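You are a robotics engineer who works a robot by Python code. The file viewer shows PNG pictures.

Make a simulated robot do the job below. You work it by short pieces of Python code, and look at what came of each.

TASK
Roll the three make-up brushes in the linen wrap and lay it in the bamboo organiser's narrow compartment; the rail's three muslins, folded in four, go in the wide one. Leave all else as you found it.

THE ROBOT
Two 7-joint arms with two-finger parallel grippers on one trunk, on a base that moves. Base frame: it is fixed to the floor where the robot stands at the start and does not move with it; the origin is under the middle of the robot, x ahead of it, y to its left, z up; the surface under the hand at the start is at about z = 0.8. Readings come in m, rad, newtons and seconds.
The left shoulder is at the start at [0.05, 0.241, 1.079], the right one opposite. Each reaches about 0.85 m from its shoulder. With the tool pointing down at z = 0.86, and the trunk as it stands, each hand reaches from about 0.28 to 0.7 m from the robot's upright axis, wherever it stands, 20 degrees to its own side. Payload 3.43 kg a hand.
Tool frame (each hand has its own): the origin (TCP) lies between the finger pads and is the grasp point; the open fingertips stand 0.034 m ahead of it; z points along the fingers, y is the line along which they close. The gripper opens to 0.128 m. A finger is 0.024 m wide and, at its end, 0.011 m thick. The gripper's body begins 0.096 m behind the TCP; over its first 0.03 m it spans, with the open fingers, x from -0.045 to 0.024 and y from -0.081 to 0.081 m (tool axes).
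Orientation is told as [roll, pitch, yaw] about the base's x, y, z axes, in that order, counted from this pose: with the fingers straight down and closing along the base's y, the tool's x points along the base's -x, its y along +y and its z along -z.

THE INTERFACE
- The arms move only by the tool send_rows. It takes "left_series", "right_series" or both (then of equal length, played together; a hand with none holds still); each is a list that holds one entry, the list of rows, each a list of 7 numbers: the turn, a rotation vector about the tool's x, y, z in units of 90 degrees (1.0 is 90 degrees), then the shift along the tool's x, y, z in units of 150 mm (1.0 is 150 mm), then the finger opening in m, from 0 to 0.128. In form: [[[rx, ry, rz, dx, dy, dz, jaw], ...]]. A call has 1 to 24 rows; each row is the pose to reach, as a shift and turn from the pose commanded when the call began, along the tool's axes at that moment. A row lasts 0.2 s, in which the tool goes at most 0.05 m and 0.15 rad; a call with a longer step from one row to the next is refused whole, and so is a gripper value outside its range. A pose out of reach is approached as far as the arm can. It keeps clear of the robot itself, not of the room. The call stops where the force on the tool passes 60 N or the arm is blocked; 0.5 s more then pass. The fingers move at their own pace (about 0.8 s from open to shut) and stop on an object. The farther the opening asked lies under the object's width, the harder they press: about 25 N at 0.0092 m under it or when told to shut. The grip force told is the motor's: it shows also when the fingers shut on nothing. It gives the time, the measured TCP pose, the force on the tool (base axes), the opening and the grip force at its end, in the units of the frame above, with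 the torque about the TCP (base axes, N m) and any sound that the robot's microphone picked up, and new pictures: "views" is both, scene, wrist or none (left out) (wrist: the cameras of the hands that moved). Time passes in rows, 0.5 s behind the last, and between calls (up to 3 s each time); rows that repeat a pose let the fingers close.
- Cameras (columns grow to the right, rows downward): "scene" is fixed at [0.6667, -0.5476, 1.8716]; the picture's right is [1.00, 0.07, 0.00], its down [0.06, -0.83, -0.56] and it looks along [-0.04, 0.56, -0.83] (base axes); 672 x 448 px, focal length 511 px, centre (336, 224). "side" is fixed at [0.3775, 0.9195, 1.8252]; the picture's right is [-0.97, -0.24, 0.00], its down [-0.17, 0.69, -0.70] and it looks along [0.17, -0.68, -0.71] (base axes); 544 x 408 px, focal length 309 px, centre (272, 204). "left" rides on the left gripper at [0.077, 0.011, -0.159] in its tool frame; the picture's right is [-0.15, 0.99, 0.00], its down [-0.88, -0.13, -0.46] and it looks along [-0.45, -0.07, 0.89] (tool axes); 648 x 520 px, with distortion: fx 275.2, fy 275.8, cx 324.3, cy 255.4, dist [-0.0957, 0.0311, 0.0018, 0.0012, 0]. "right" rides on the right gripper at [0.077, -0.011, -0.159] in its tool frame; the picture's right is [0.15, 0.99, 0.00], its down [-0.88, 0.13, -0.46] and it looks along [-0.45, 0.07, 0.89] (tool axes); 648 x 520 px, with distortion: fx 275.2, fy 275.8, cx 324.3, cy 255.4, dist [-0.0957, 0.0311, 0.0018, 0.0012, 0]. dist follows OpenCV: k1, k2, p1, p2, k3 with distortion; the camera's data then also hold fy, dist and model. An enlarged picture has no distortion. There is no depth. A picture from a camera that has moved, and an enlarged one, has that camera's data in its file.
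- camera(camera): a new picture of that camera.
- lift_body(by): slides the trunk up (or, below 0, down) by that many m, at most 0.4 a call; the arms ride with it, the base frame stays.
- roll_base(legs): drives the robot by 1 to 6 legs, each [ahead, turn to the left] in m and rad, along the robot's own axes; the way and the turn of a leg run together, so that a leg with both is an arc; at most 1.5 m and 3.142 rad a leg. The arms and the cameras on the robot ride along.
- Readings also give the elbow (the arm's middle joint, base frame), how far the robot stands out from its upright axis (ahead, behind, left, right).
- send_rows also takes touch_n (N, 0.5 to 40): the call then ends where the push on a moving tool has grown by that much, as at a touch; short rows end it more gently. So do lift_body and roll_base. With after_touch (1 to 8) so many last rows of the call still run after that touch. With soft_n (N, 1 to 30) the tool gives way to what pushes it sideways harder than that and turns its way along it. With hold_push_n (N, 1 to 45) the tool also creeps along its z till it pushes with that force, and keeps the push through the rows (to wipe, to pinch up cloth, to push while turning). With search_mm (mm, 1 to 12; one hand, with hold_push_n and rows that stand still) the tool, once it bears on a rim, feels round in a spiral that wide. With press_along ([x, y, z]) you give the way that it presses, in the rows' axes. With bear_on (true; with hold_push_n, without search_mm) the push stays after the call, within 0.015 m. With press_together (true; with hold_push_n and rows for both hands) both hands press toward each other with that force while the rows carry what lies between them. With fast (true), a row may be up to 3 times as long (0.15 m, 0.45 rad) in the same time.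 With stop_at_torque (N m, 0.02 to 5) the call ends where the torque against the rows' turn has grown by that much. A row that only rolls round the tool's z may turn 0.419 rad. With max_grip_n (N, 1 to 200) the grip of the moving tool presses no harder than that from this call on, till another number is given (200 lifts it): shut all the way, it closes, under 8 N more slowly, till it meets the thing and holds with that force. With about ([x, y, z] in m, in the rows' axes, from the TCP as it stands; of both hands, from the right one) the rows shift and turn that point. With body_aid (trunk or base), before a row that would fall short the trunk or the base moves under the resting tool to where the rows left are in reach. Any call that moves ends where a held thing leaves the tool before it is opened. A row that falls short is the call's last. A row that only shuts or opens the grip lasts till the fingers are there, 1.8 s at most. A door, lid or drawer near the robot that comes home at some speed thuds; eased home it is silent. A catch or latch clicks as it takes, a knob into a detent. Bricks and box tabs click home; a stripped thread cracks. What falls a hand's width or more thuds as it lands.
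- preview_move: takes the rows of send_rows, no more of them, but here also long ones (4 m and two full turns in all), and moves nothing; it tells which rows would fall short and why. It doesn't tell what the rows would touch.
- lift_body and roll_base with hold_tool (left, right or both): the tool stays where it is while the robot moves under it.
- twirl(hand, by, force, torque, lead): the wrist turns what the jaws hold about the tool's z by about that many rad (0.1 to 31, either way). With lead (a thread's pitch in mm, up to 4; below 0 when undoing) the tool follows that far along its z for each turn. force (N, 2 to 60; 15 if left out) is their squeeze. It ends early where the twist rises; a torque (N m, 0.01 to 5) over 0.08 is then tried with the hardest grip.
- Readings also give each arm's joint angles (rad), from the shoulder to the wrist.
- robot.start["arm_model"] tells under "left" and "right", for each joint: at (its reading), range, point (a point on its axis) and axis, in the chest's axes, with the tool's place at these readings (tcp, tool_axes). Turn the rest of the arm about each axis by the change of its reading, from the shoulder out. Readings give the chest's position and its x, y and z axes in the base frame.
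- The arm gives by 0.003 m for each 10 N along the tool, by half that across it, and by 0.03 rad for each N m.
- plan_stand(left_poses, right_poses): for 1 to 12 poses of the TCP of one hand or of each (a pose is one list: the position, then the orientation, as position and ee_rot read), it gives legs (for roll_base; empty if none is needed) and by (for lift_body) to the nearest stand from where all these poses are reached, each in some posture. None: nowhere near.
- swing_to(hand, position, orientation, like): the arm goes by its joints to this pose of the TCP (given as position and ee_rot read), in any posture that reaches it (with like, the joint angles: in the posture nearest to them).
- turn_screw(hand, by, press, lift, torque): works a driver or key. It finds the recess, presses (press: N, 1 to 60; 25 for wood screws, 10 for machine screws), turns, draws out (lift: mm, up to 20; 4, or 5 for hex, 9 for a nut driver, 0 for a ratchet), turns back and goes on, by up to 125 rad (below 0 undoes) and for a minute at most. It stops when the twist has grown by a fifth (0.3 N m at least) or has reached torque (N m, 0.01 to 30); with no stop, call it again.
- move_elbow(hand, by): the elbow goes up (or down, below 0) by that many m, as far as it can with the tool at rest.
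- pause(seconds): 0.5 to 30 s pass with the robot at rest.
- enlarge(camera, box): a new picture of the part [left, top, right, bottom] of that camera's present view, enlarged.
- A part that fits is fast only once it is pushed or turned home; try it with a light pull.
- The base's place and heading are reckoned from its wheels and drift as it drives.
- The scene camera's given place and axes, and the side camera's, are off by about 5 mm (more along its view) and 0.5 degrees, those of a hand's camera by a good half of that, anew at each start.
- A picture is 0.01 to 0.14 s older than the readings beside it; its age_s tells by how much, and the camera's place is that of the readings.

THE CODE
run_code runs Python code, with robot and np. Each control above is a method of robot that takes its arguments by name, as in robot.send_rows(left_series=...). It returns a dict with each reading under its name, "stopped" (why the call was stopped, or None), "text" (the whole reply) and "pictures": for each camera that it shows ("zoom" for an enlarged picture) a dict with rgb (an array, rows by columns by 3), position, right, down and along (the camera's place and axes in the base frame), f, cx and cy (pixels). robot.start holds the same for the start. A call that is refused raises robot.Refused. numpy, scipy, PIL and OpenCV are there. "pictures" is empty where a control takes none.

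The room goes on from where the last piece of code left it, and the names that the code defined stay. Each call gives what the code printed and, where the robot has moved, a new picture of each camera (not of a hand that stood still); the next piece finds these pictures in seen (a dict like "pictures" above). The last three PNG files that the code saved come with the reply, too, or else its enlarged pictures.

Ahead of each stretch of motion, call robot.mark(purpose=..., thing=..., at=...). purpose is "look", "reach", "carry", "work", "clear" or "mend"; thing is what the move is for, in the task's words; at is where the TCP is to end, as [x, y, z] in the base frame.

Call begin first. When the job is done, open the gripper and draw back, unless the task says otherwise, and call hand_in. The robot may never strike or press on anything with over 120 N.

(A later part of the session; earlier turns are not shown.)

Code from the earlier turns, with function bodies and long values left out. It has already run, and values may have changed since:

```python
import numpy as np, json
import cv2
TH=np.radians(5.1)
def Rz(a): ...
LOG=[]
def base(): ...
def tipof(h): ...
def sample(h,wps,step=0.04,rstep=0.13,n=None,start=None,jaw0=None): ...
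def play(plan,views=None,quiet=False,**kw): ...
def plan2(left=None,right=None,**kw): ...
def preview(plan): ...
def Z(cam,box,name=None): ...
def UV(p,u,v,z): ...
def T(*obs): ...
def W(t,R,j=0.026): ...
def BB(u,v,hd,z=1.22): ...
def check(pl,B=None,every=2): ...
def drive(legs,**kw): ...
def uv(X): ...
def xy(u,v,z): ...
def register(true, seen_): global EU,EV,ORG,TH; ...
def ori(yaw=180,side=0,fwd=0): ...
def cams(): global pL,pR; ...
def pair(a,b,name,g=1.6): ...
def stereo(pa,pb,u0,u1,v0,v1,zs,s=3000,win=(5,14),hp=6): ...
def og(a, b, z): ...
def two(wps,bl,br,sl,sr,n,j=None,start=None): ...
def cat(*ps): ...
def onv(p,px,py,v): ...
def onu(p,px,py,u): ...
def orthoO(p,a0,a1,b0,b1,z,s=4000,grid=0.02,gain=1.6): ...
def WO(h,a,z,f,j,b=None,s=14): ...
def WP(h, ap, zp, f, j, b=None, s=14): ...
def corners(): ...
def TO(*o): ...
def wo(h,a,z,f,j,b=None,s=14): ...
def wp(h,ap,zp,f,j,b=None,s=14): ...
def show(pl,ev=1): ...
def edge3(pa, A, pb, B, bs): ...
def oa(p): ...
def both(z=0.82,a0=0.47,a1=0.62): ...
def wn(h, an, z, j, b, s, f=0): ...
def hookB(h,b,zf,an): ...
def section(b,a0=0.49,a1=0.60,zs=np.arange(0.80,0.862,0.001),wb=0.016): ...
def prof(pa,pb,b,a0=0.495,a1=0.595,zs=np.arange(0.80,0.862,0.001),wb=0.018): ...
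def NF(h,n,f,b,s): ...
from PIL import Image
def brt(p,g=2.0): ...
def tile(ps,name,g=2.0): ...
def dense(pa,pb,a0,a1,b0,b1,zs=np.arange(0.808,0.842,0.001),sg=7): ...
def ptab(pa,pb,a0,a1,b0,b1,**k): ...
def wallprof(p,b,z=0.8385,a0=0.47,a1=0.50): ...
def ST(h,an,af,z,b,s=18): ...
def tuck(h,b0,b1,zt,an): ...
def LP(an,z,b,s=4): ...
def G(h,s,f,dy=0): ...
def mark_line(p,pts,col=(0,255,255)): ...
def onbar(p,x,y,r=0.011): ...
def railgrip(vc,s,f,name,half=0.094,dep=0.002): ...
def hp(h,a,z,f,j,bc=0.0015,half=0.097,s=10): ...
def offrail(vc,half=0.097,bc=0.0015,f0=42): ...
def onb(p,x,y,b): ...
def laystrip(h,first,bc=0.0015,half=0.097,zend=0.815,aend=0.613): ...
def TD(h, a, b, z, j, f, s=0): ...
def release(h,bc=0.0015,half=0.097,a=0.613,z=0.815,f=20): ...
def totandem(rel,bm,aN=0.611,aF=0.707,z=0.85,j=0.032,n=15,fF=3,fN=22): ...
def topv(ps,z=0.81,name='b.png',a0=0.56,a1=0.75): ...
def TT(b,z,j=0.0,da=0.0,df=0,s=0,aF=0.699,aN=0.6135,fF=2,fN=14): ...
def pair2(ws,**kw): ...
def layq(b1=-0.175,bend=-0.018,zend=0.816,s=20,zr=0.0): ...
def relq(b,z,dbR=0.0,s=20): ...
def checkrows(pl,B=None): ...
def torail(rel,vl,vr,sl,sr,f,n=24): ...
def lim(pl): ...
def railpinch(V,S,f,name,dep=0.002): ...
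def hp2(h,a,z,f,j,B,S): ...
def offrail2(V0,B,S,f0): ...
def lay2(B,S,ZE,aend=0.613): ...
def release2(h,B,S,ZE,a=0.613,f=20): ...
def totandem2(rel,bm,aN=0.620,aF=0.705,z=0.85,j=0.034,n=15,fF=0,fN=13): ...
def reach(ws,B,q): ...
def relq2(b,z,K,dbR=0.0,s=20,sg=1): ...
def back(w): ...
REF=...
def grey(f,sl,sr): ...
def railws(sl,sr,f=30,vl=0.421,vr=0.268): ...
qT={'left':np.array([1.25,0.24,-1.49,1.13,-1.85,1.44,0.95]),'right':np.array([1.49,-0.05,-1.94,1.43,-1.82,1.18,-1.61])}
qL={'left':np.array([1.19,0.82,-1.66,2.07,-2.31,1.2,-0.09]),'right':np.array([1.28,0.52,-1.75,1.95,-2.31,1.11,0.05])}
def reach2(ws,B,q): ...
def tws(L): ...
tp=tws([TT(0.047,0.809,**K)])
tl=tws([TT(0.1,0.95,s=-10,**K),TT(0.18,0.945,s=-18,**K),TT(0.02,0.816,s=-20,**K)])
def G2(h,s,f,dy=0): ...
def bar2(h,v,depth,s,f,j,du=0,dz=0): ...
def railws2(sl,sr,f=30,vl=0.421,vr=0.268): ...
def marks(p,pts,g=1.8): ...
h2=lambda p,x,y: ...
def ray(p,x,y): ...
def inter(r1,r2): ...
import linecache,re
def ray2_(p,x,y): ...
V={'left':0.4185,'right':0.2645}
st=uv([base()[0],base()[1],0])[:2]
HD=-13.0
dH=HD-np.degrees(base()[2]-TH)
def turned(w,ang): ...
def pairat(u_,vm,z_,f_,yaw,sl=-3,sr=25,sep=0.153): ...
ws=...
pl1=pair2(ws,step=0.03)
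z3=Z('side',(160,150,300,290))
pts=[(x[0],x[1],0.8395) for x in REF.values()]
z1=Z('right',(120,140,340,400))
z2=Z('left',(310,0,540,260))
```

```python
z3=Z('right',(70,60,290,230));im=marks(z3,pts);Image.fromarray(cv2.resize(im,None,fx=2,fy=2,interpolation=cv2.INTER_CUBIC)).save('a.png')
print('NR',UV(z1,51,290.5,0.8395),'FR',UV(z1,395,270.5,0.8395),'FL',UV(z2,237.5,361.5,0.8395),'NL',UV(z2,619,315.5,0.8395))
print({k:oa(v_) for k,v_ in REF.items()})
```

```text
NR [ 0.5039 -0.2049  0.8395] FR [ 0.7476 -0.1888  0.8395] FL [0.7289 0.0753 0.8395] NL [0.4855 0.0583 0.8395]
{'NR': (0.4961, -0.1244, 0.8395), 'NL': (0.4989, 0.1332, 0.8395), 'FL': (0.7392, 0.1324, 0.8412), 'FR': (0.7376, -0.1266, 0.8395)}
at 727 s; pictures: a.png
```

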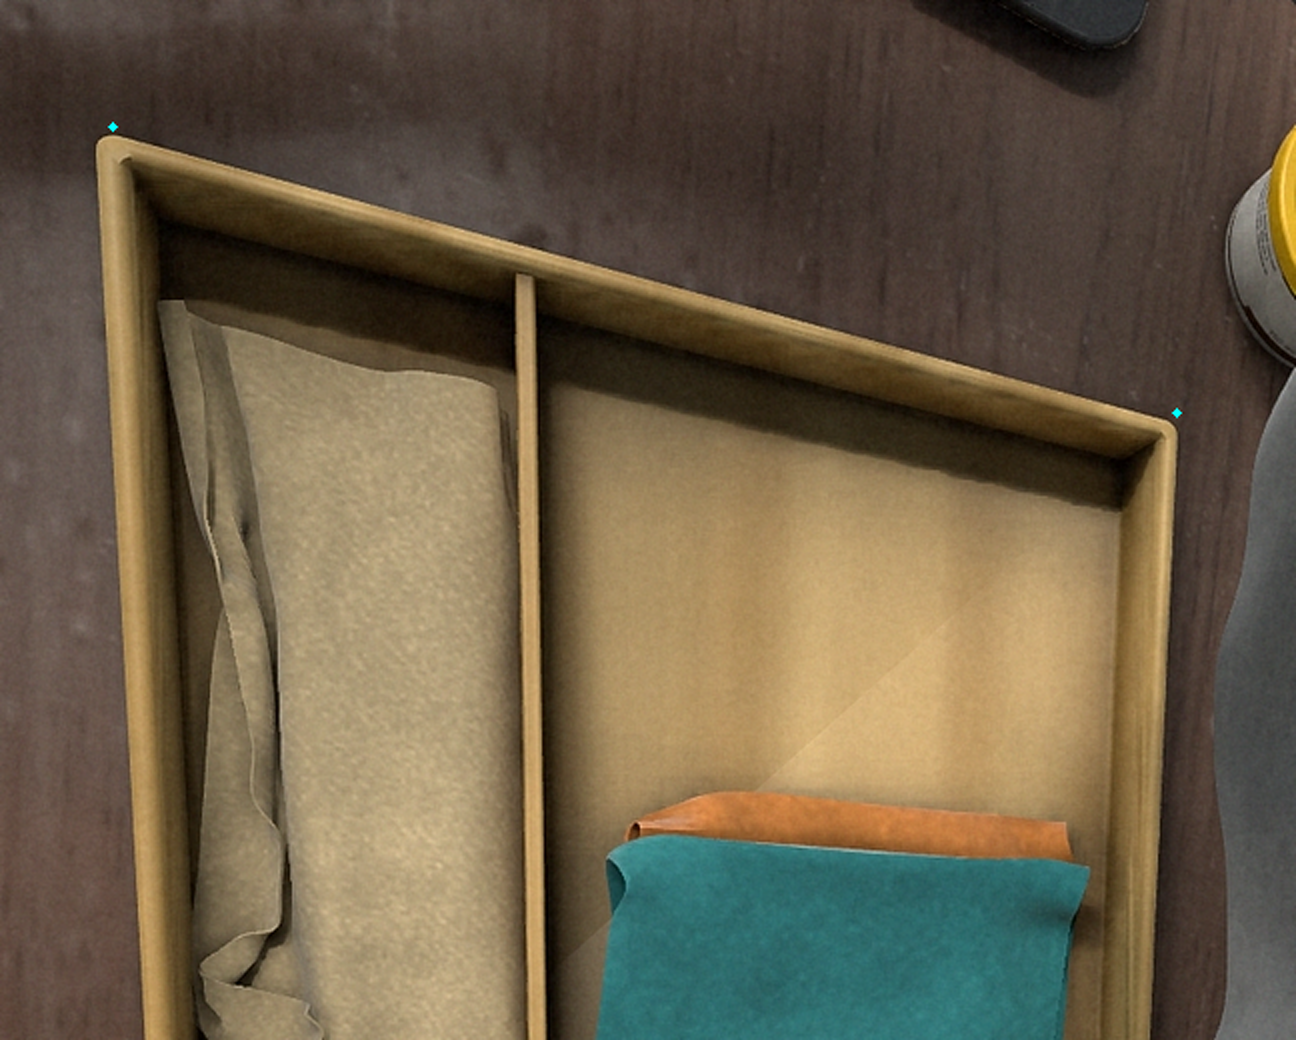

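```python
NLr=UV(z3,48,66.5,0.8395);FLr=UV(z3,589,211.5,0.8395);print(NLr,FLr)
print('tri',T((z3,48,66.5),(z2,619,315.5)),T((z3,589,211.5),(z2,237.5,361.5)))
seen_=[(0.5039,-0.2049+0.0015),(0.7476,-0.1888+0.0015),tuple((np.array([0.7289,0.0753])+FLr[:2])/2),tuple((np.array([0.4855,0.0583])+NLr[:2])/2)]
register([REF[k] for k in ('NR','FR','FL','NL')],seen_)
print({k:oa(UV(p,x,y,0.8395)) for k,(p,x,y) in dict(NR=(z1,51,290.5),FR=(z1,395,270.5),FL=(z2,237.5,361.5),NL=(z2,619,315.5),FLr=(z3,589,211.5),NLr=(z3,48,66.5),divL=(z2,468,324),divLr=(z3,262.5,138),divR=(z1,184.5,275)).items()})
print('orange far',TO((z3,533,411),(z2,258,197)),'teal far',TO((z3,544,433),(z2,245,177)),'orange near',TO((z3,317,416),(z2,436,117)),'teal near',TO((z3,305,431),(z2,447,97)))
print('tips',oa(tipof('left')),oa(tipof('right')))
zs=Z('scene',(320,130,410,280));zd=Z('side',(215,150,295,240));Image.fromarray(brt(zs,2.2)).save('a.png');Image.fromarray(brt(zd,2.2)).save('b.png')
zr=Z('right',(240,0,420,280));zl=Z('left',(240,0,420,320));tile([zr,zl],'c.png',2.0)
```

```text
[0.4862 0.0568 0.8395] [0.7291 0.0742 0.8395]
tri (array([0.4842, 0.0596, 0.8307]), [0.0005, 0.0005]) (array([0.7317, 0.0767, 0.8321]), [0.0001, 0.0001])
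TH 4.84 ORG [0.0061 0.0003 0.    ] res [[-0.0008, -0.0019], [0.0019, -0.0018], [0.0012, 0.0018], [-0.0023, 0.0019]]
{'NR': (0.4949, -0.1276, 0.8395), 'FR': (0.7391, -0.1302, 0.8395), 'FL': (0.7407, 0.1345, 0.8395), 'NL': (0.4967, 0.1362, 0.8395), 'FLr': (0.7408, 0.1334, 0.8395), 'NLr': (0.4973, 0.1346, 0.8395), 'divL': (0.574, 0.1291, 0.8395), 'divLr': (0.5739, 0.1279, 0.8395), 'divR': (0.5719, -0.1224, 0.8395)}
orange far (array([0.7192, 0.013 , 0.8084]), array([0.0004, 0.0004])) teal far (array([ 0.7219, -0.0009,  0.8258]), array([0.0003, 0.0003])) orange near (array([ 0.597 , -0.0017,  0.8081]), array([0., 0.])) teal near (array([ 0.5911, -0.0106,  0.8091]), array([0.0001, 0.0001]))
tips (0.6905, 0.1229, 1.1198) (0.6793, -0.0272, 1.1201)
at 727 s; pictures: a.png, b.png, c.png
```

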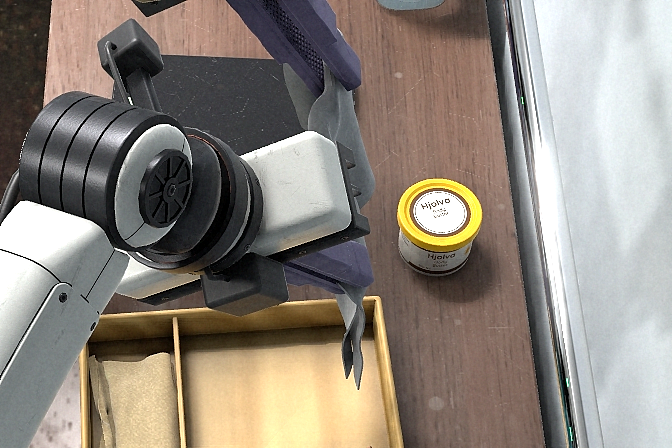

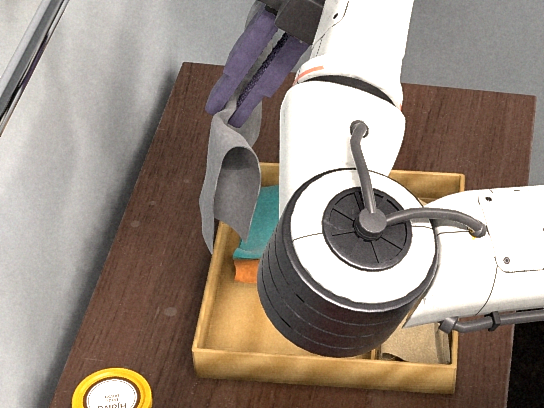

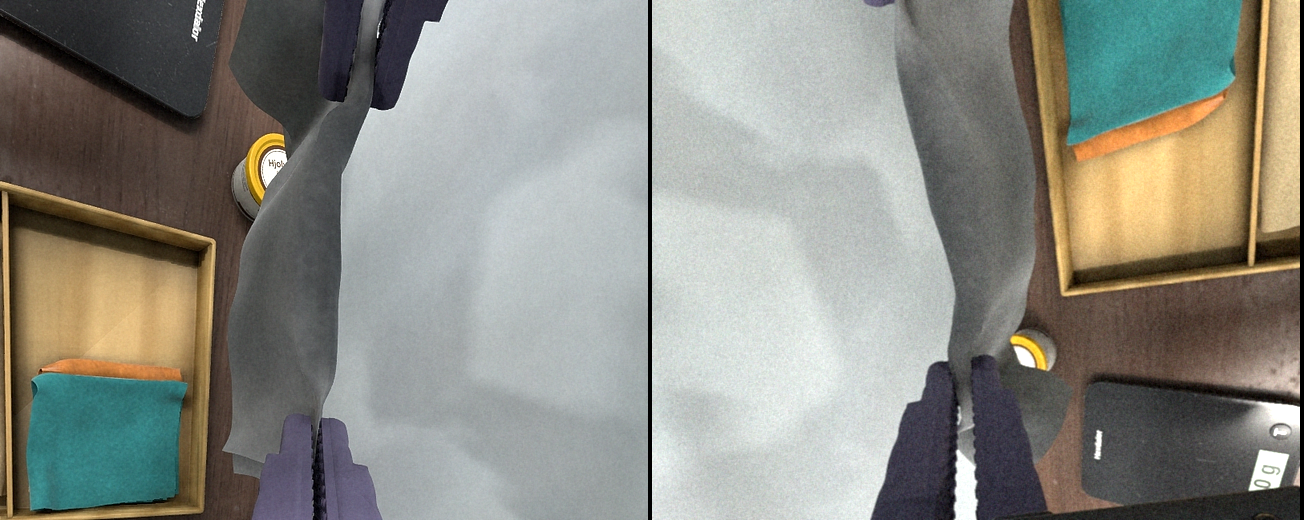

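```python
def hp2(h,a,z,f,j,B,S): return (og(a,B[h],z),Rz(np.radians(4.5))@G2(h,S[h],f),j)
Bg={'left':0.1045,'right':-0.0445};Sg={'left':4,'right':19};ZEg={'left':0.817,'right':0.838}
w1={h:[hp2(h,0.722,1.03,27,0.0,{'left':0.112,'right':-0.038},Sg),hp2(h,0.755,0.972,24,0.0,Bg,Sg),hp2(h,0.766,0.947,24,0.0,Bg,Sg)] for h in Bg}
pl=plan2(w1['left'],w1['right'],step=0.03);lim(pl);check(pl);preview(pl)
l2=lay2(Bg,Sg,ZEg);print(reach2(l2,base(),qL))
```

```text
max rot 0.023 step 0.028
N 8 clr 0.020 musl 0.258 0.670 err 0.000 0.000 margin 0.44 0.66 {'left': [1.61, 0.71, -1.71, 1.78, -1.97, 1.32, -0.13], 'right': [1.46, 0.26, -1.52, 1.22, -1.65, 1.03, -1.0]}
every row is in reach
l e0.000 m0.40 el1.82 | r e0.000 m0.69 el1.27 clr 0.021
at 727 s; pictures: scene, side
```

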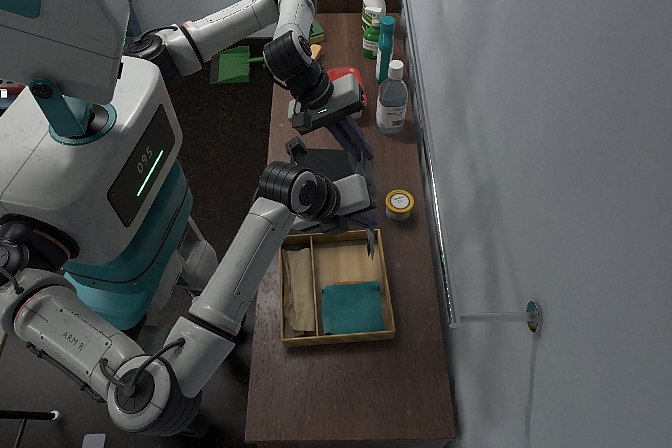

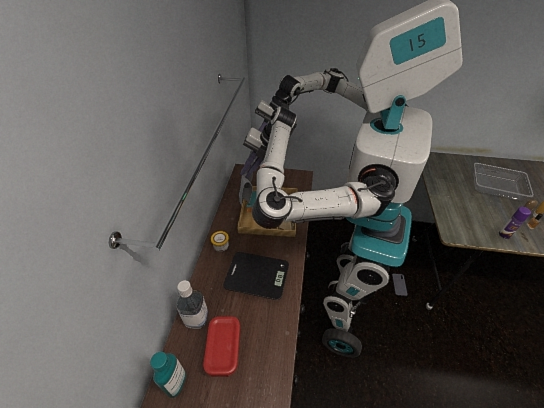

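```python
robot.mark(purpose='carry',thing='grey muslin',at=[float(x) for x in pl['right'][-1][0]])
r=play(pl)
zs=Z('scene',(320,170,440,350));zd=Z('side',(195,170,295,260));Image.fromarray(brt(zs,2.2)).save('a.png');Image.fromarray(brt(zd,2.2)).save('b.png')
```

```text
t 729.0 stopped None
  left tip [0.7568 0.0513 0.9467] rot [-24.2   3.9  97.6] F [0.9, 0.1, 1.1] w 0.0086 g 25.0 q [ 1.46  0.73 -1.51  1.79 -2.06  1.42 -0.18]
  right tip [ 0.7685 -0.0971  0.9466] rot [ 25.5  17.1 -72.6] F [1.1, -3.1, -0.2] w 0.0028 g 25.1 q [ 1.43  0.25 -1.46  1.22 -1.7   1.06 -1.  ]
   ["left joints allow a turn about the tool's z of: [2.967, -3.84]", "right joints allow a turn about the tool's z of: [4.014, -1.92]", 'stops so far: 2']
at 730 s; pictures: scene, right, left, side, a.png, b.png
```

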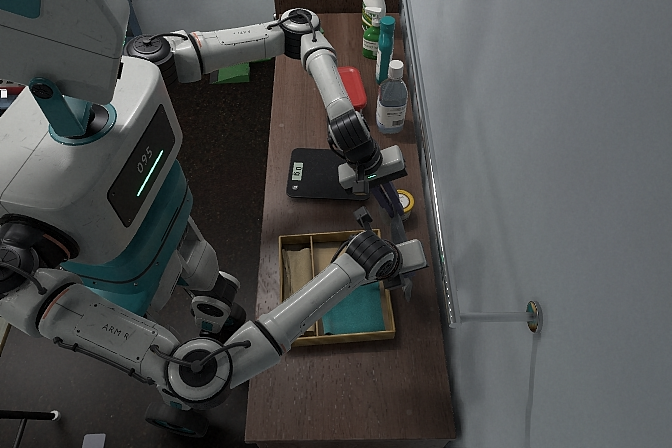

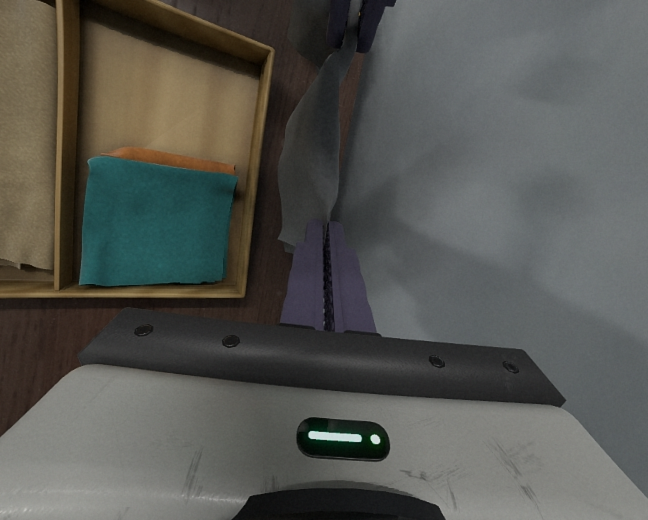

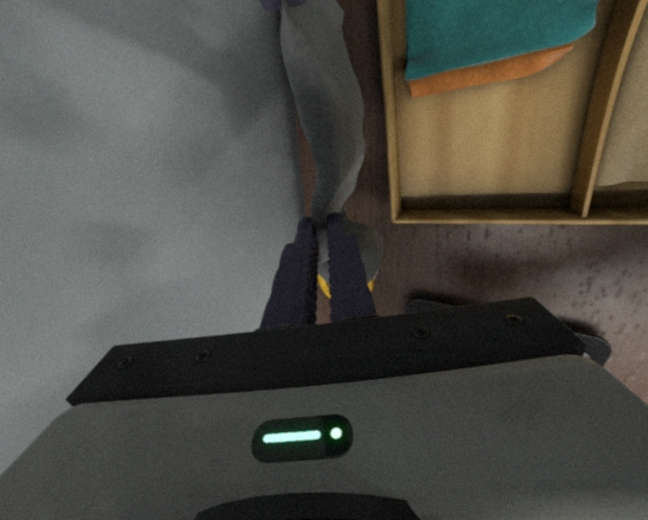

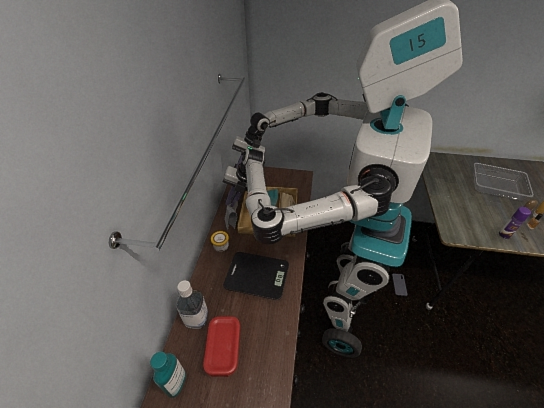

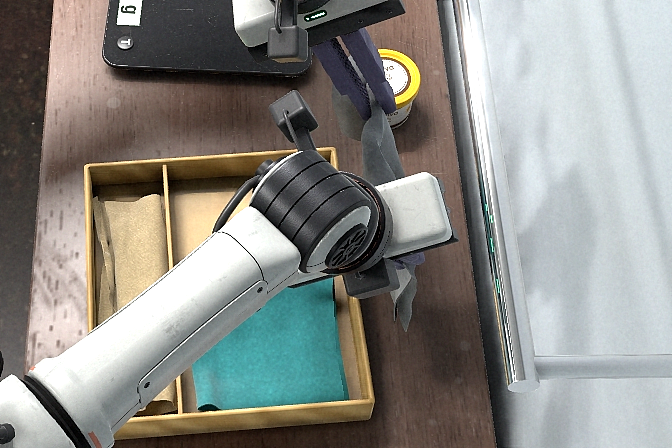

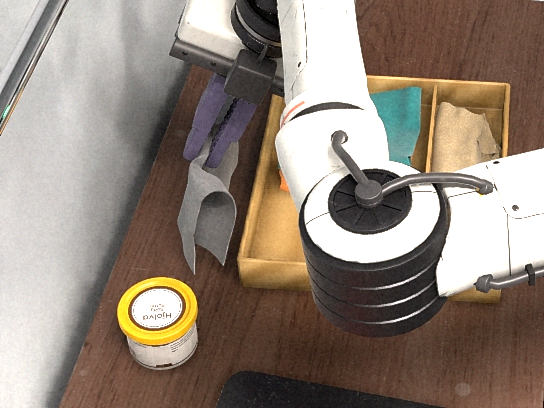

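```python
cams()
zr=Z('right',(255,205,335,275));zl=Z('left',(300,190,400,320));zr2=Z('right',(260,0,380,110))
tile([zr,zl],'a.png',2.5);Image.fromarray(brt(zr2,2.5)).save('b.png')
for x,y in ((195,273),(224,265)): print([oa(UV(zd,x,y,z)) for z in (0.83,0.84,0.85)])
for x,y in ((406,332),(395,318)): print([oa(UV(zs,x,y,z)) for z in (0.83,0.84,0.85)])
```

```text
[(0.7793, 0.1416, 0.83), (0.7768, 0.1498, 0.84), (0.7743, 0.158, 0.85)]
[(0.7541, 0.1302, 0.83), (0.7519, 0.1385, 0.84), (0.7496, 0.1468, 0.85)]
[(0.7765, -0.067, 0.83), (0.7746, -0.0715, 0.84), (0.7727, -0.076, 0.85)]
[(0.7691, -0.0525, 0.83), (0.7672, -0.0571, 0.84), (0.7653, -0.0617, 0.85)]
at 730 s; pictures: a.png, b.png
```

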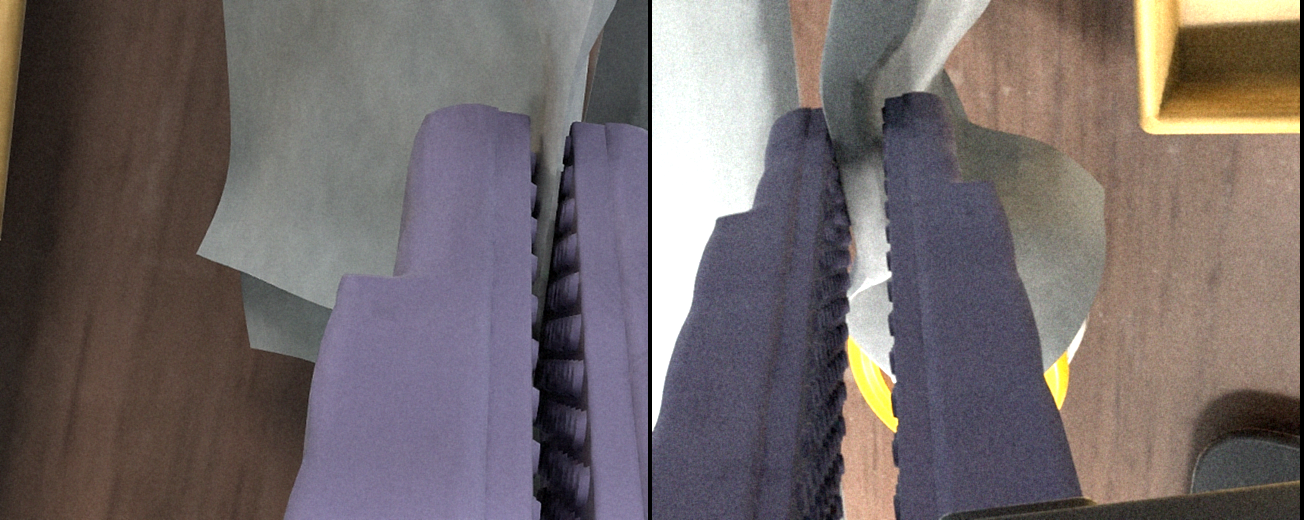

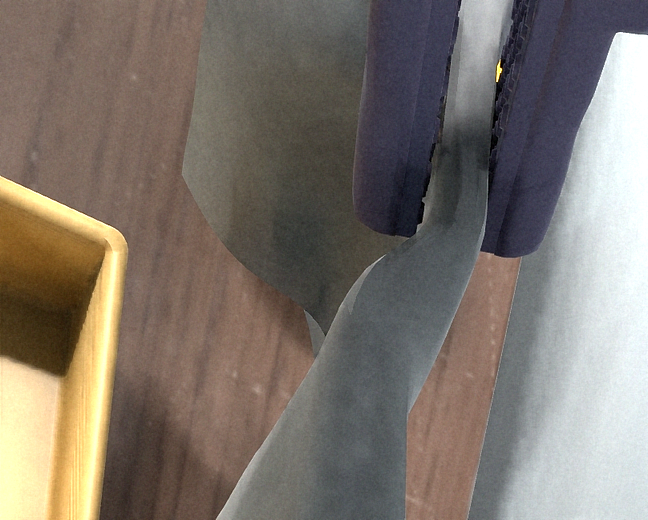

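```python
def lay3(B,S,ZE,aend=0.613):
    o={}
    for h in B:
        ze=ZE[h];k=ze-0.815
        o[h]=[hp2(h,a,z,f,0.0,B,S) for a,z,f in [(0.754,0.932,24),(0.721,0.918+k*0.3,24),(0.685,0.888+k*0.55,23),(0.649,0.851+k*0.85,22),(aend+0.012,ze+0.008,20.5),(aend,ze,20)]]
    return o
l2=lay3(Bg,Sg,ZEg)
pl=plan2(l2['left'],l2['right'],step=0.016);lim(pl);check(pl);show(pl,2)
robot.mark(purpose='carry',thing='grey muslin',at=[float(x) for x in pl['right'][-1][0]])
r=play(pl)
cams()
zs=Z('scene',(270,190,420,350));zd=Z('side',(215,170,315,260));Image.fromarray(brt(zs,2.2)).save('a.png');Image.fromarray(brt(zd,2.2)).save('b.png')
```

```text
max rot 0.011 step 0.015
N 14 clr 0.021 musl 0.259 0.671 err 0.000 0.000 margin 0.40 0.67 {'left': [1.3, 0.69, -1.82, 2.12, -2.34, 1.36, 0.31], 'right': [1.18, 0.55, -1.55, 1.8, -2.03, 1.0, -0.64]}
left (0.760 0.104 0.939|0.000) (0.734 0.104 0.924|0.000) (0.707 0.104 0.909|0.000) (0.684 0.104 0.888|0.000) (0.661 0.104 0.866|0.000) (0.641 0.104 0.843|0.000) (0.618 0.104 0.820|0.000) (0.613 0.104 0.817|0.000)
right (0.761 -0.044 0.939|0.000) (0.735 -0.044 0.928|0.000) (0.708 -0.044 0.918|0.000) (0.684 -0.044 0.900|0.000) (0.661 -0.044 0.882|0.000) (0.640 -0.044 0.861|0.000) (0.618 -0.044 0.841|0.000) (0.613 -0.044 0.838|0.000)
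t 733.4 stopped None
  left tip [0.604  0.0389 0.8174] rot [-20.3   3.8  98.1] F [0.1, -0.7, 1.7] w 0.0086 g 25.2 q [ 1.19  0.7  -1.7   2.13 -2.38  1.44  0.26]
  right tip [ 0.6164 -0.1091  0.8382] rot [ 20.9  17.9 -74.2] F [0.0, -1.3, -0.8] w 0.0028 g 25.0 q [ 1.25  0.54 -1.63  1.79 -1.99  0.95 -0.62]
   ["left joints allow a turn about the tool's z of: [3.84, -3.316]", "right joints allow a turn about the tool's z of: [4.363, -2.793]", 'stops so far: 2']
at 734 s; pictures: scene, right, left, side, a.png, b.png
```

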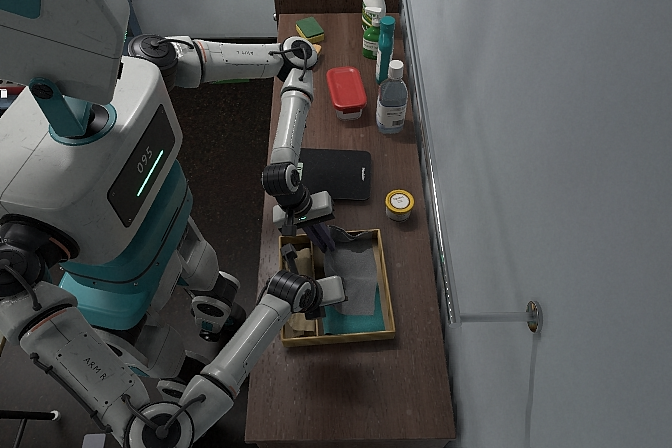

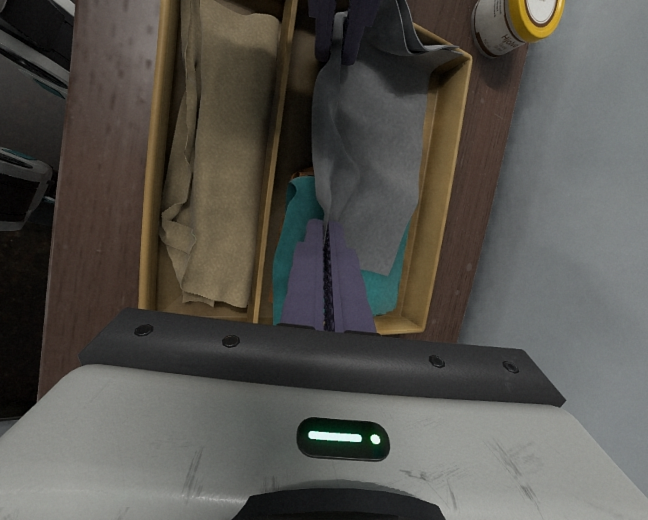

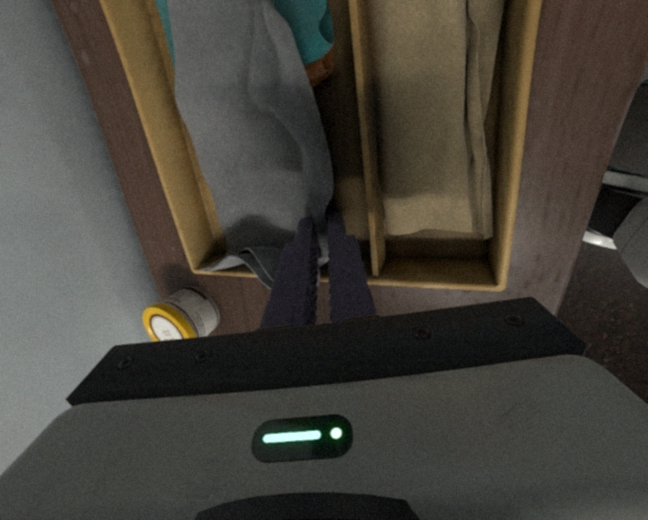

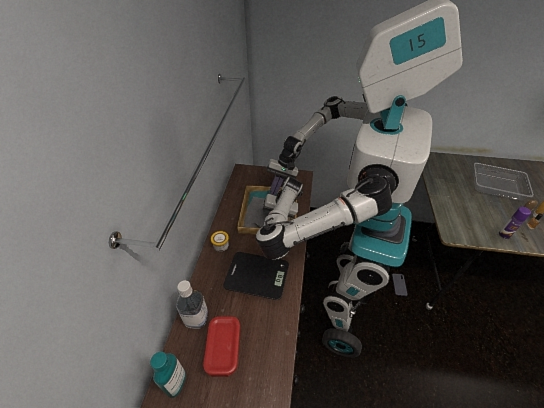

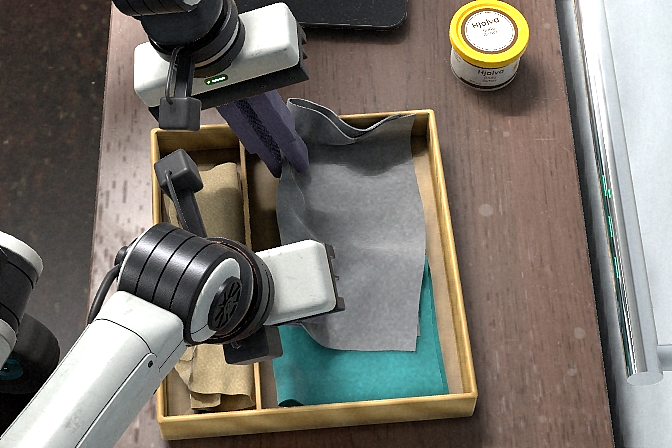

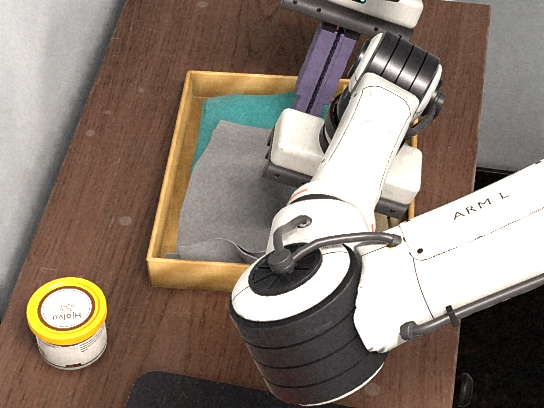

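```python
def rel3(h,a=0.613,f=20):
    z=ZEg[h];j0=0.019 if h=='left' else 0.013
    return [W(*hp2(h,a+da,z+dz,f,j0+dj,Bg,Sg)) for da,dz,dj in ((0,0.001,0),(0,0.003,0.001),(-0.003,0.008,0.001),(-0.007,0.014,0.001),(-0.011,0.022,0.001),(-0.016,0.034,0.002))]
rel={h:rel3(h) for h in Bg}
bm=0.046
def totandem3(rel,bm,aN=0.620,aF=0.700,z=0.856,j=0.034,n=15,fF=-2,fN=13):
    pl={}
    wl=[(og(0.615,0.118,0.880),ori(106,7,16),0.024),(og(0.655,0.126,0.888),ori(128,9,9),0.028),(og(0.695,bm+0.052,0.880),ori(156,6,1),0.03),TD('left',aF,bm,z,j,fF)]
    wr=[(og(0.592,-0.045,0.885),ori(-70,-16,21),0.02),(og(0.592,-0.036,0.887),ori(-50,-11,21),0.026),(og(0.597,bm-0.058,0.878),ori(-24,-5,20),0.03),TD('right',aN,bm,z,j,fN)]
    for h,w in (('left',wl),('right',wr)):
        pl[h]=rel[h]+sample(h,w,n=n,start=rel[h][-1][:2],jaw0=rel[h][-1][2])
    return pl
pl=totandem3(rel,bm);lim(pl);check(pl);checkrows(pl);preview(pl);show(pl,2)
```

```text
max rot 0.121 step 0.018
N 21 clr -0.013 musl 0.244 0.572 err 0.000 0.000 margin 0.29 0.39 {'left': [1.46, 0.4, -1.71, 1.32, -1.59, 1.39, 1.24], 'right': [1.49, -0.01, -1.8, 1.5, -1.86, 1.26, -1.86]}
0:28/269/714 1:28/269/714 2:28/269/714 3:28/268/715 4:28/268/715 5:28/267/716 6:30/259/712 7:52/250/708 8:82/246/707 9:93/245/706 10:100/244/704 11:95/244/692 12:73/247/680 13:52/251/668 14:37/258/655 15:30/266/643 16:22/276/630 17:22/289/614 18:14/304/597 19:-4/322/580 20:-13/330/572
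every row is in reach
left (0.613 0.104 0.818|0.019) (0.610 0.104 0.825|0.020) (0.602 0.104 0.839|0.020) (0.602 0.109 0.862|0.022) (0.620 0.120 0.882|0.025) (0.644 0.126 0.887|0.027) (0.667 0.123 0.887|0.028) (0.688 0.108 0.883|0.029) (0.697 0.090 0.877|0.031) (0.700 0.066 0.866|0.033) (0.700 0.046 0.856|0.034) (0.700 0.046 0.856|0.034)
right (0.613 -0.044 0.839|0.013) (0.610 -0.044 0.846|0.014) (0.602 -0.044 0.860|0.014) (0.595 -0.045 0.878|0.017) (0.592 -0.044 0.886|0.021) (0.592 -0.038 0.887|0.025) (0.593 -0.030 0.885|0.027) (0.596 -0.018 0.880|0.029) (0.600 -0.001 0.874|0.031) (0.611 0.024 0.864|0.033) (0.620 0.046 0.856|0.034) (0.620 0.046 0.856|0.034)
at 734 s; pictures: scene, side
```

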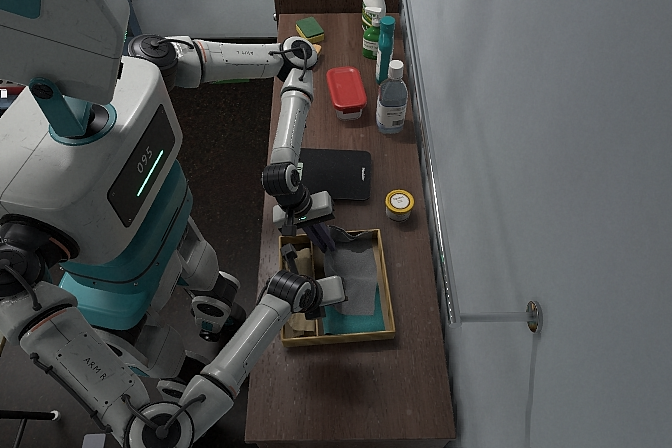

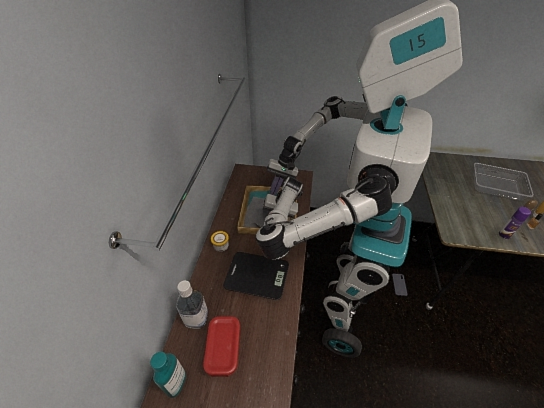

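```python
def totandem3(rel,bm,aN=0.620,aF=0.700,z=0.856,j=0.034,n=15,fF=-2,fN=13):
    pl={}
    wl=[(og(0.603,0.105,0.880),ori(104,6,17),0.024),(og(0.648,0.116,0.893),ori(128,9,9),0.028),(og(0.693,bm+0.050,0.882),ori(156,6,1),0.03),TD('left',aF,bm,z,j,fF)]
    wr=[(og(0.592,-0.045,0.885),ori(-70,-16,21),0.02),(og(0.592,-0.038,0.887),ori(-50,-11,21),0.026),(og(0.597,bm-0.060,0.878),ori(-24,-5,20),0.03),TD('right',aN,bm,z,j,fN)]
    for h,w in (('left',wl),('right',wr)):
        pl[h]=rel[h]+sample(h,w,n=n,start=rel[h][-1][:2],jaw0=rel[h][-1][2])
    return pl
pl=totandem3(rel,bm);lim(pl);checkrows(pl)
robot.mark(purpose='reach',thing='grey muslin',at=[float(x) for x in pl['right'][-1][0]])
r=play(pl)
cams()
zs=Z('scene',(300,200,410,350));Image.fromarray(brt(zs,2.2)).save('a.png')
zr=Z('right',(170,100,500,340));zl=Z('left',(160,100,490,340));tile([zr,zl],'b.png',2.0)
```

```text
max rot 0.120 step 0.019
0:28/269/714 1:28/269/714 2:28/269/714 3:28/268/715 4:28/268/715 5:28/267/716 6:24/262/712 7:38/255/708 8:65/251/707 9:80/248/707 10:90/246/705 11:87/246/694 12:65/249/682 13:46/253/670 14:33/260/657 15:28/267/645 16:21/276/631 17:21/288/616 18:15/304/598 19:-3/322/580 20:-13/330/572
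t 738.8 stopped None
  left tip [ 0.6952 -0.0122  0.8559] rot [  -0.1   -1.9 -170.8] F [-0.3, -0.1, 0.7] w 0.0337 g 0.2 q [ 1.26  0.4  -1.39  1.33 -1.83  1.57  1.22]
  right tip [ 0.6156 -0.0186  0.856 ] rot [  0.  -13.    9.4] F [1.0, -1.8, -1.1] w 0.0337 g 0.2 q [ 1.52 -0.02 -1.83  1.5  -1.83  1.23 -1.85]
   ["left joints allow a turn about the tool's z of: [4.189, -1.745]", "right joints allow a turn about the tool's z of: [5.411, -1.047]", 'stops so far: 2']
at 739 s; pictures: scene, right, left, side, a.png, b.png
```

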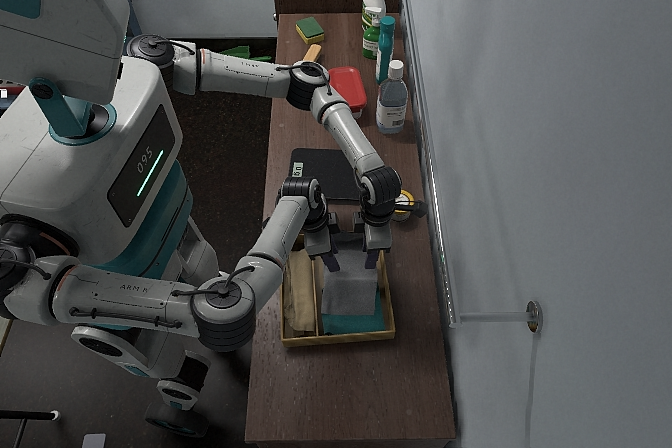

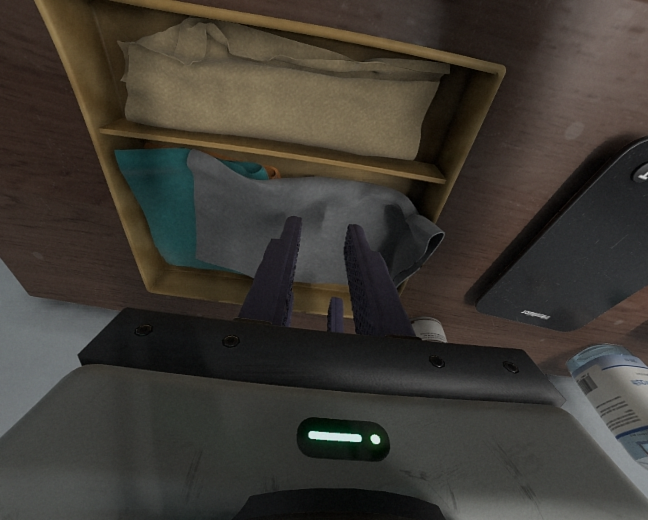

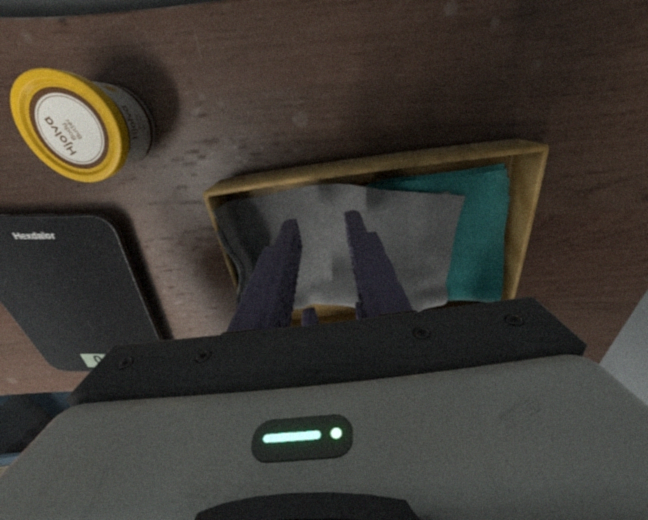

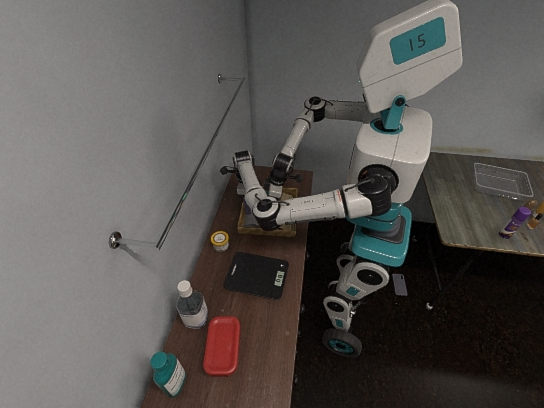

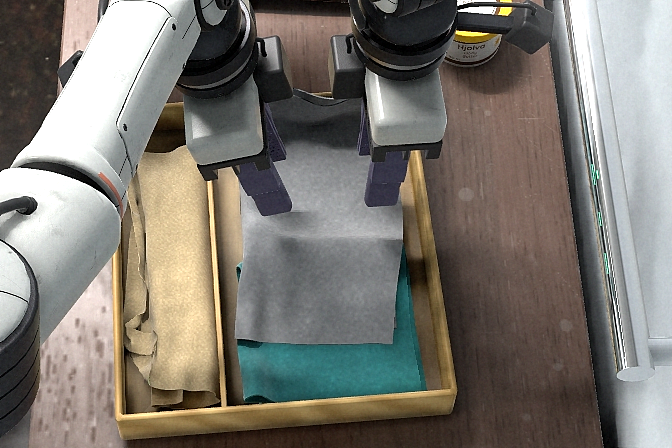

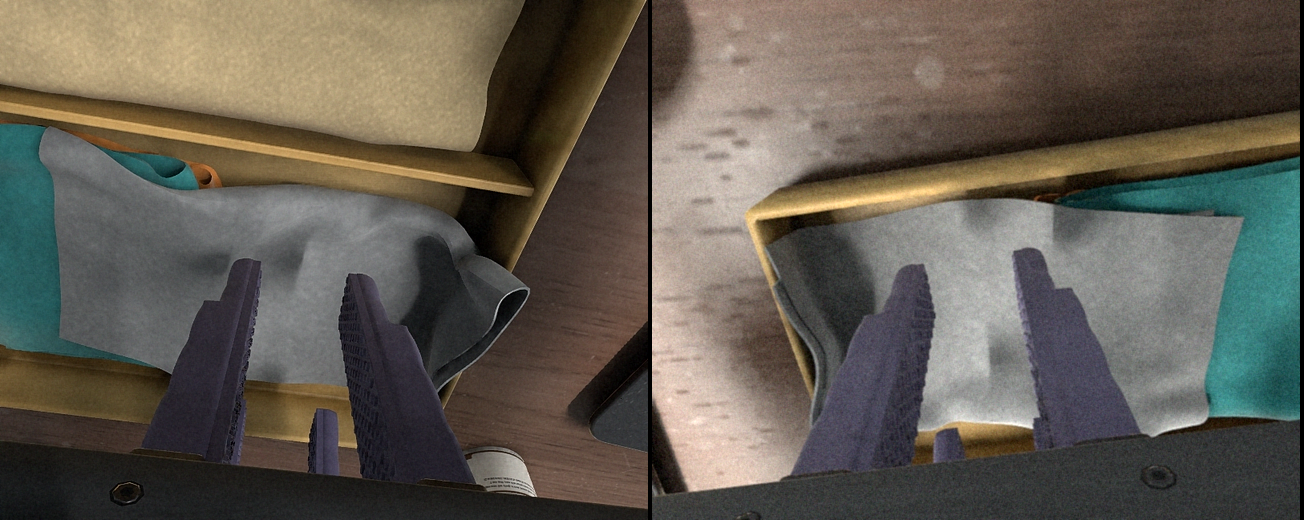

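```python
print('R far top',TO((zr,60,338),(zl,1243-652,217)),TO((zr,60,338),(zs,394,343)))
print('R near',TO((zr,48,128),(zs,237,340)))
print('L near',TO((zr,529,290),(zs,292,90)) )
print('L far',[oa(UV(zl,767-652,243,z)) for z in (0.825,0.835,0.845)])
print('near edge',[oa(UV(zr,x,y,0.812)) for x,y in ((225,186),(280,184),(330,186),(400,198))])
print('near edge L',[oa(UV(zl,x-652,y,0.812)) for x,y in ((930,418),(980,418),(1025,424))])
print('far edge',[oa(UV(zl,x-652,y,0.809)) for x,y in ((860,216),(930,204),(990,198),(1040,202))])
print('far edge R',[oa(UV(zr,x,y,0.809)) for x,y in ((260,381),(300,383),(335,385))])
print('orange',oa(UV(zl,1036-652,200,0.809)),oa(UV(zr,221,183,0.809)))
topv([zr,zl],0.81,'a.png')
```

```text
R far top (array([ 0.6971, -0.0774,  0.8176]), array([0., 0.])) (array([ 0.7004, -0.0796,  0.8138]), array([0.0004, 0.0004]))
R near (array([ 0.5837, -0.0661,  0.8136]), array([0.0001, 0.0001]))
L near (array([0.6498, 0.1792, 0.7776]), array([0.0033, 0.0033]))
L far [(0.7196, 0.1345, 0.825), (0.7224, 0.1299, 0.835), (0.7252, 0.1252, 0.845)]
near edge [(0.5983, 0.0072, 0.812), (0.5936, 0.0312, 0.812), (0.5911, 0.0531, 0.812), (0.5918, 0.085, 0.812)]
near edge L [(0.6024, 0.0847, 0.812), (0.5981, 0.0566, 0.812), (0.5898, 0.0316, 0.812)]
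far edge [(0.7212, 0.0949, 0.809), (0.7219, 0.0617, 0.809), (0.7205, 0.034, 0.809), (0.7152, 0.0116, 0.809)]
far edge R [(0.7209, 0.0336, 0.809), (0.7186, 0.0577, 0.809), (0.7167, 0.0789, 0.809)]
orange (0.7164, 0.0133, 0.809) (0.5985, 0.005, 0.809)
at 739 s; pictures: a.png
```

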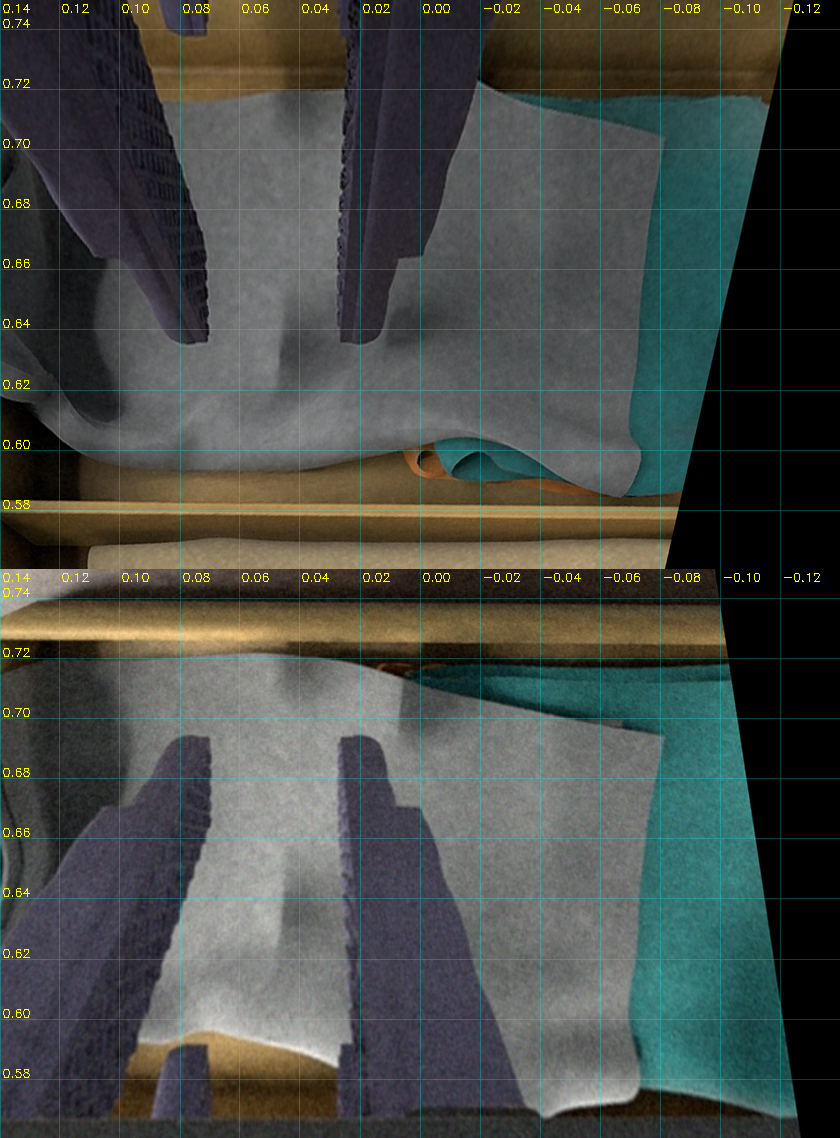

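```python
ks=sorted([k for k in linecache.cache if re.fullmatch(r'code\d+',k)],key=lambda s:int(s[4:]))
hits=[k for k in ks if len(linecache.cache[k])>1 and any('pinch([' in l for l in linecache.cache[k][2])]
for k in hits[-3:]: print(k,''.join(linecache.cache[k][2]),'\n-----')
for r_ in LOG:
    if 660<r_['time']<676: print(r_['time'],[ (np.round(r_[h+'_position'][2],4),r_[h+'_gripper_width'],r_[h+'_contact_force']) for h in ('left','right') if h+'_position' in r_])
```

```text
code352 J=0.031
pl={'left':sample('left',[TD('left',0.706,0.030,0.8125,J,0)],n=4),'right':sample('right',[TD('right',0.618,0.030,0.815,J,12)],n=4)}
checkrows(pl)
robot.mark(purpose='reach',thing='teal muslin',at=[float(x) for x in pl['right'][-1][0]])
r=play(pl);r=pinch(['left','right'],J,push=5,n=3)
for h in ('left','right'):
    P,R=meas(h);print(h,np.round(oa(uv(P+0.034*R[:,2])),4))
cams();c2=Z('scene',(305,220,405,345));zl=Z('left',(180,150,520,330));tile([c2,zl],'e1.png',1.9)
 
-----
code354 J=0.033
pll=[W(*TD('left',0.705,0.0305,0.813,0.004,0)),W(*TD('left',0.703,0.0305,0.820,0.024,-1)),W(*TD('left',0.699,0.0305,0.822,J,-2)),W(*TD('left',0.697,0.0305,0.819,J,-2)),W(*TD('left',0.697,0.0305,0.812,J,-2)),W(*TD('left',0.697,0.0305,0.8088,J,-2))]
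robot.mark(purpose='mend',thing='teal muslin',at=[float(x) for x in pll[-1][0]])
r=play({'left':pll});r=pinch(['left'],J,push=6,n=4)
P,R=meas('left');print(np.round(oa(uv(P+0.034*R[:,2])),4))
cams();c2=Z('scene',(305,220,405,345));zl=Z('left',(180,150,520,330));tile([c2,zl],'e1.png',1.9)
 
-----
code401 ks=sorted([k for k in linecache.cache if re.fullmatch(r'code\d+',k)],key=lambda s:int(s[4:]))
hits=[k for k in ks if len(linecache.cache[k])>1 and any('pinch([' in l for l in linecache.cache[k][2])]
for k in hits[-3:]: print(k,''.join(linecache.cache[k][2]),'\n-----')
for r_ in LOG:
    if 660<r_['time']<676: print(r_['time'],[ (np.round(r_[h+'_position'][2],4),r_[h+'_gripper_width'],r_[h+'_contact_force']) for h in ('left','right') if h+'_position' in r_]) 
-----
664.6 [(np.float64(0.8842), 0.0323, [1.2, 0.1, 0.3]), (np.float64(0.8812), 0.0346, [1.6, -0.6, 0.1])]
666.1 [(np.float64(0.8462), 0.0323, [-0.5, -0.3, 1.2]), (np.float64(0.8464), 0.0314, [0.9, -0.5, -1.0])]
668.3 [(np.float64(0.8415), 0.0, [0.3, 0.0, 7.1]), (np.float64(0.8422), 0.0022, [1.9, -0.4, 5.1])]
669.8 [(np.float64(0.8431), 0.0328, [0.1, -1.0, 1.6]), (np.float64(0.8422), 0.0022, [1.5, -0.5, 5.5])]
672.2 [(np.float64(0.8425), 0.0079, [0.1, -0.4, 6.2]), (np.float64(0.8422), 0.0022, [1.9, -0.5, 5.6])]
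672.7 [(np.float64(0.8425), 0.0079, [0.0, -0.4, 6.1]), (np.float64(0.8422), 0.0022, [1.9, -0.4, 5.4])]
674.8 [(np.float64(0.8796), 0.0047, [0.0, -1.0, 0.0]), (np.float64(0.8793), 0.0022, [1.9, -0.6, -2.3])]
at 739 s; pictures: none, as the robot has not moved
```

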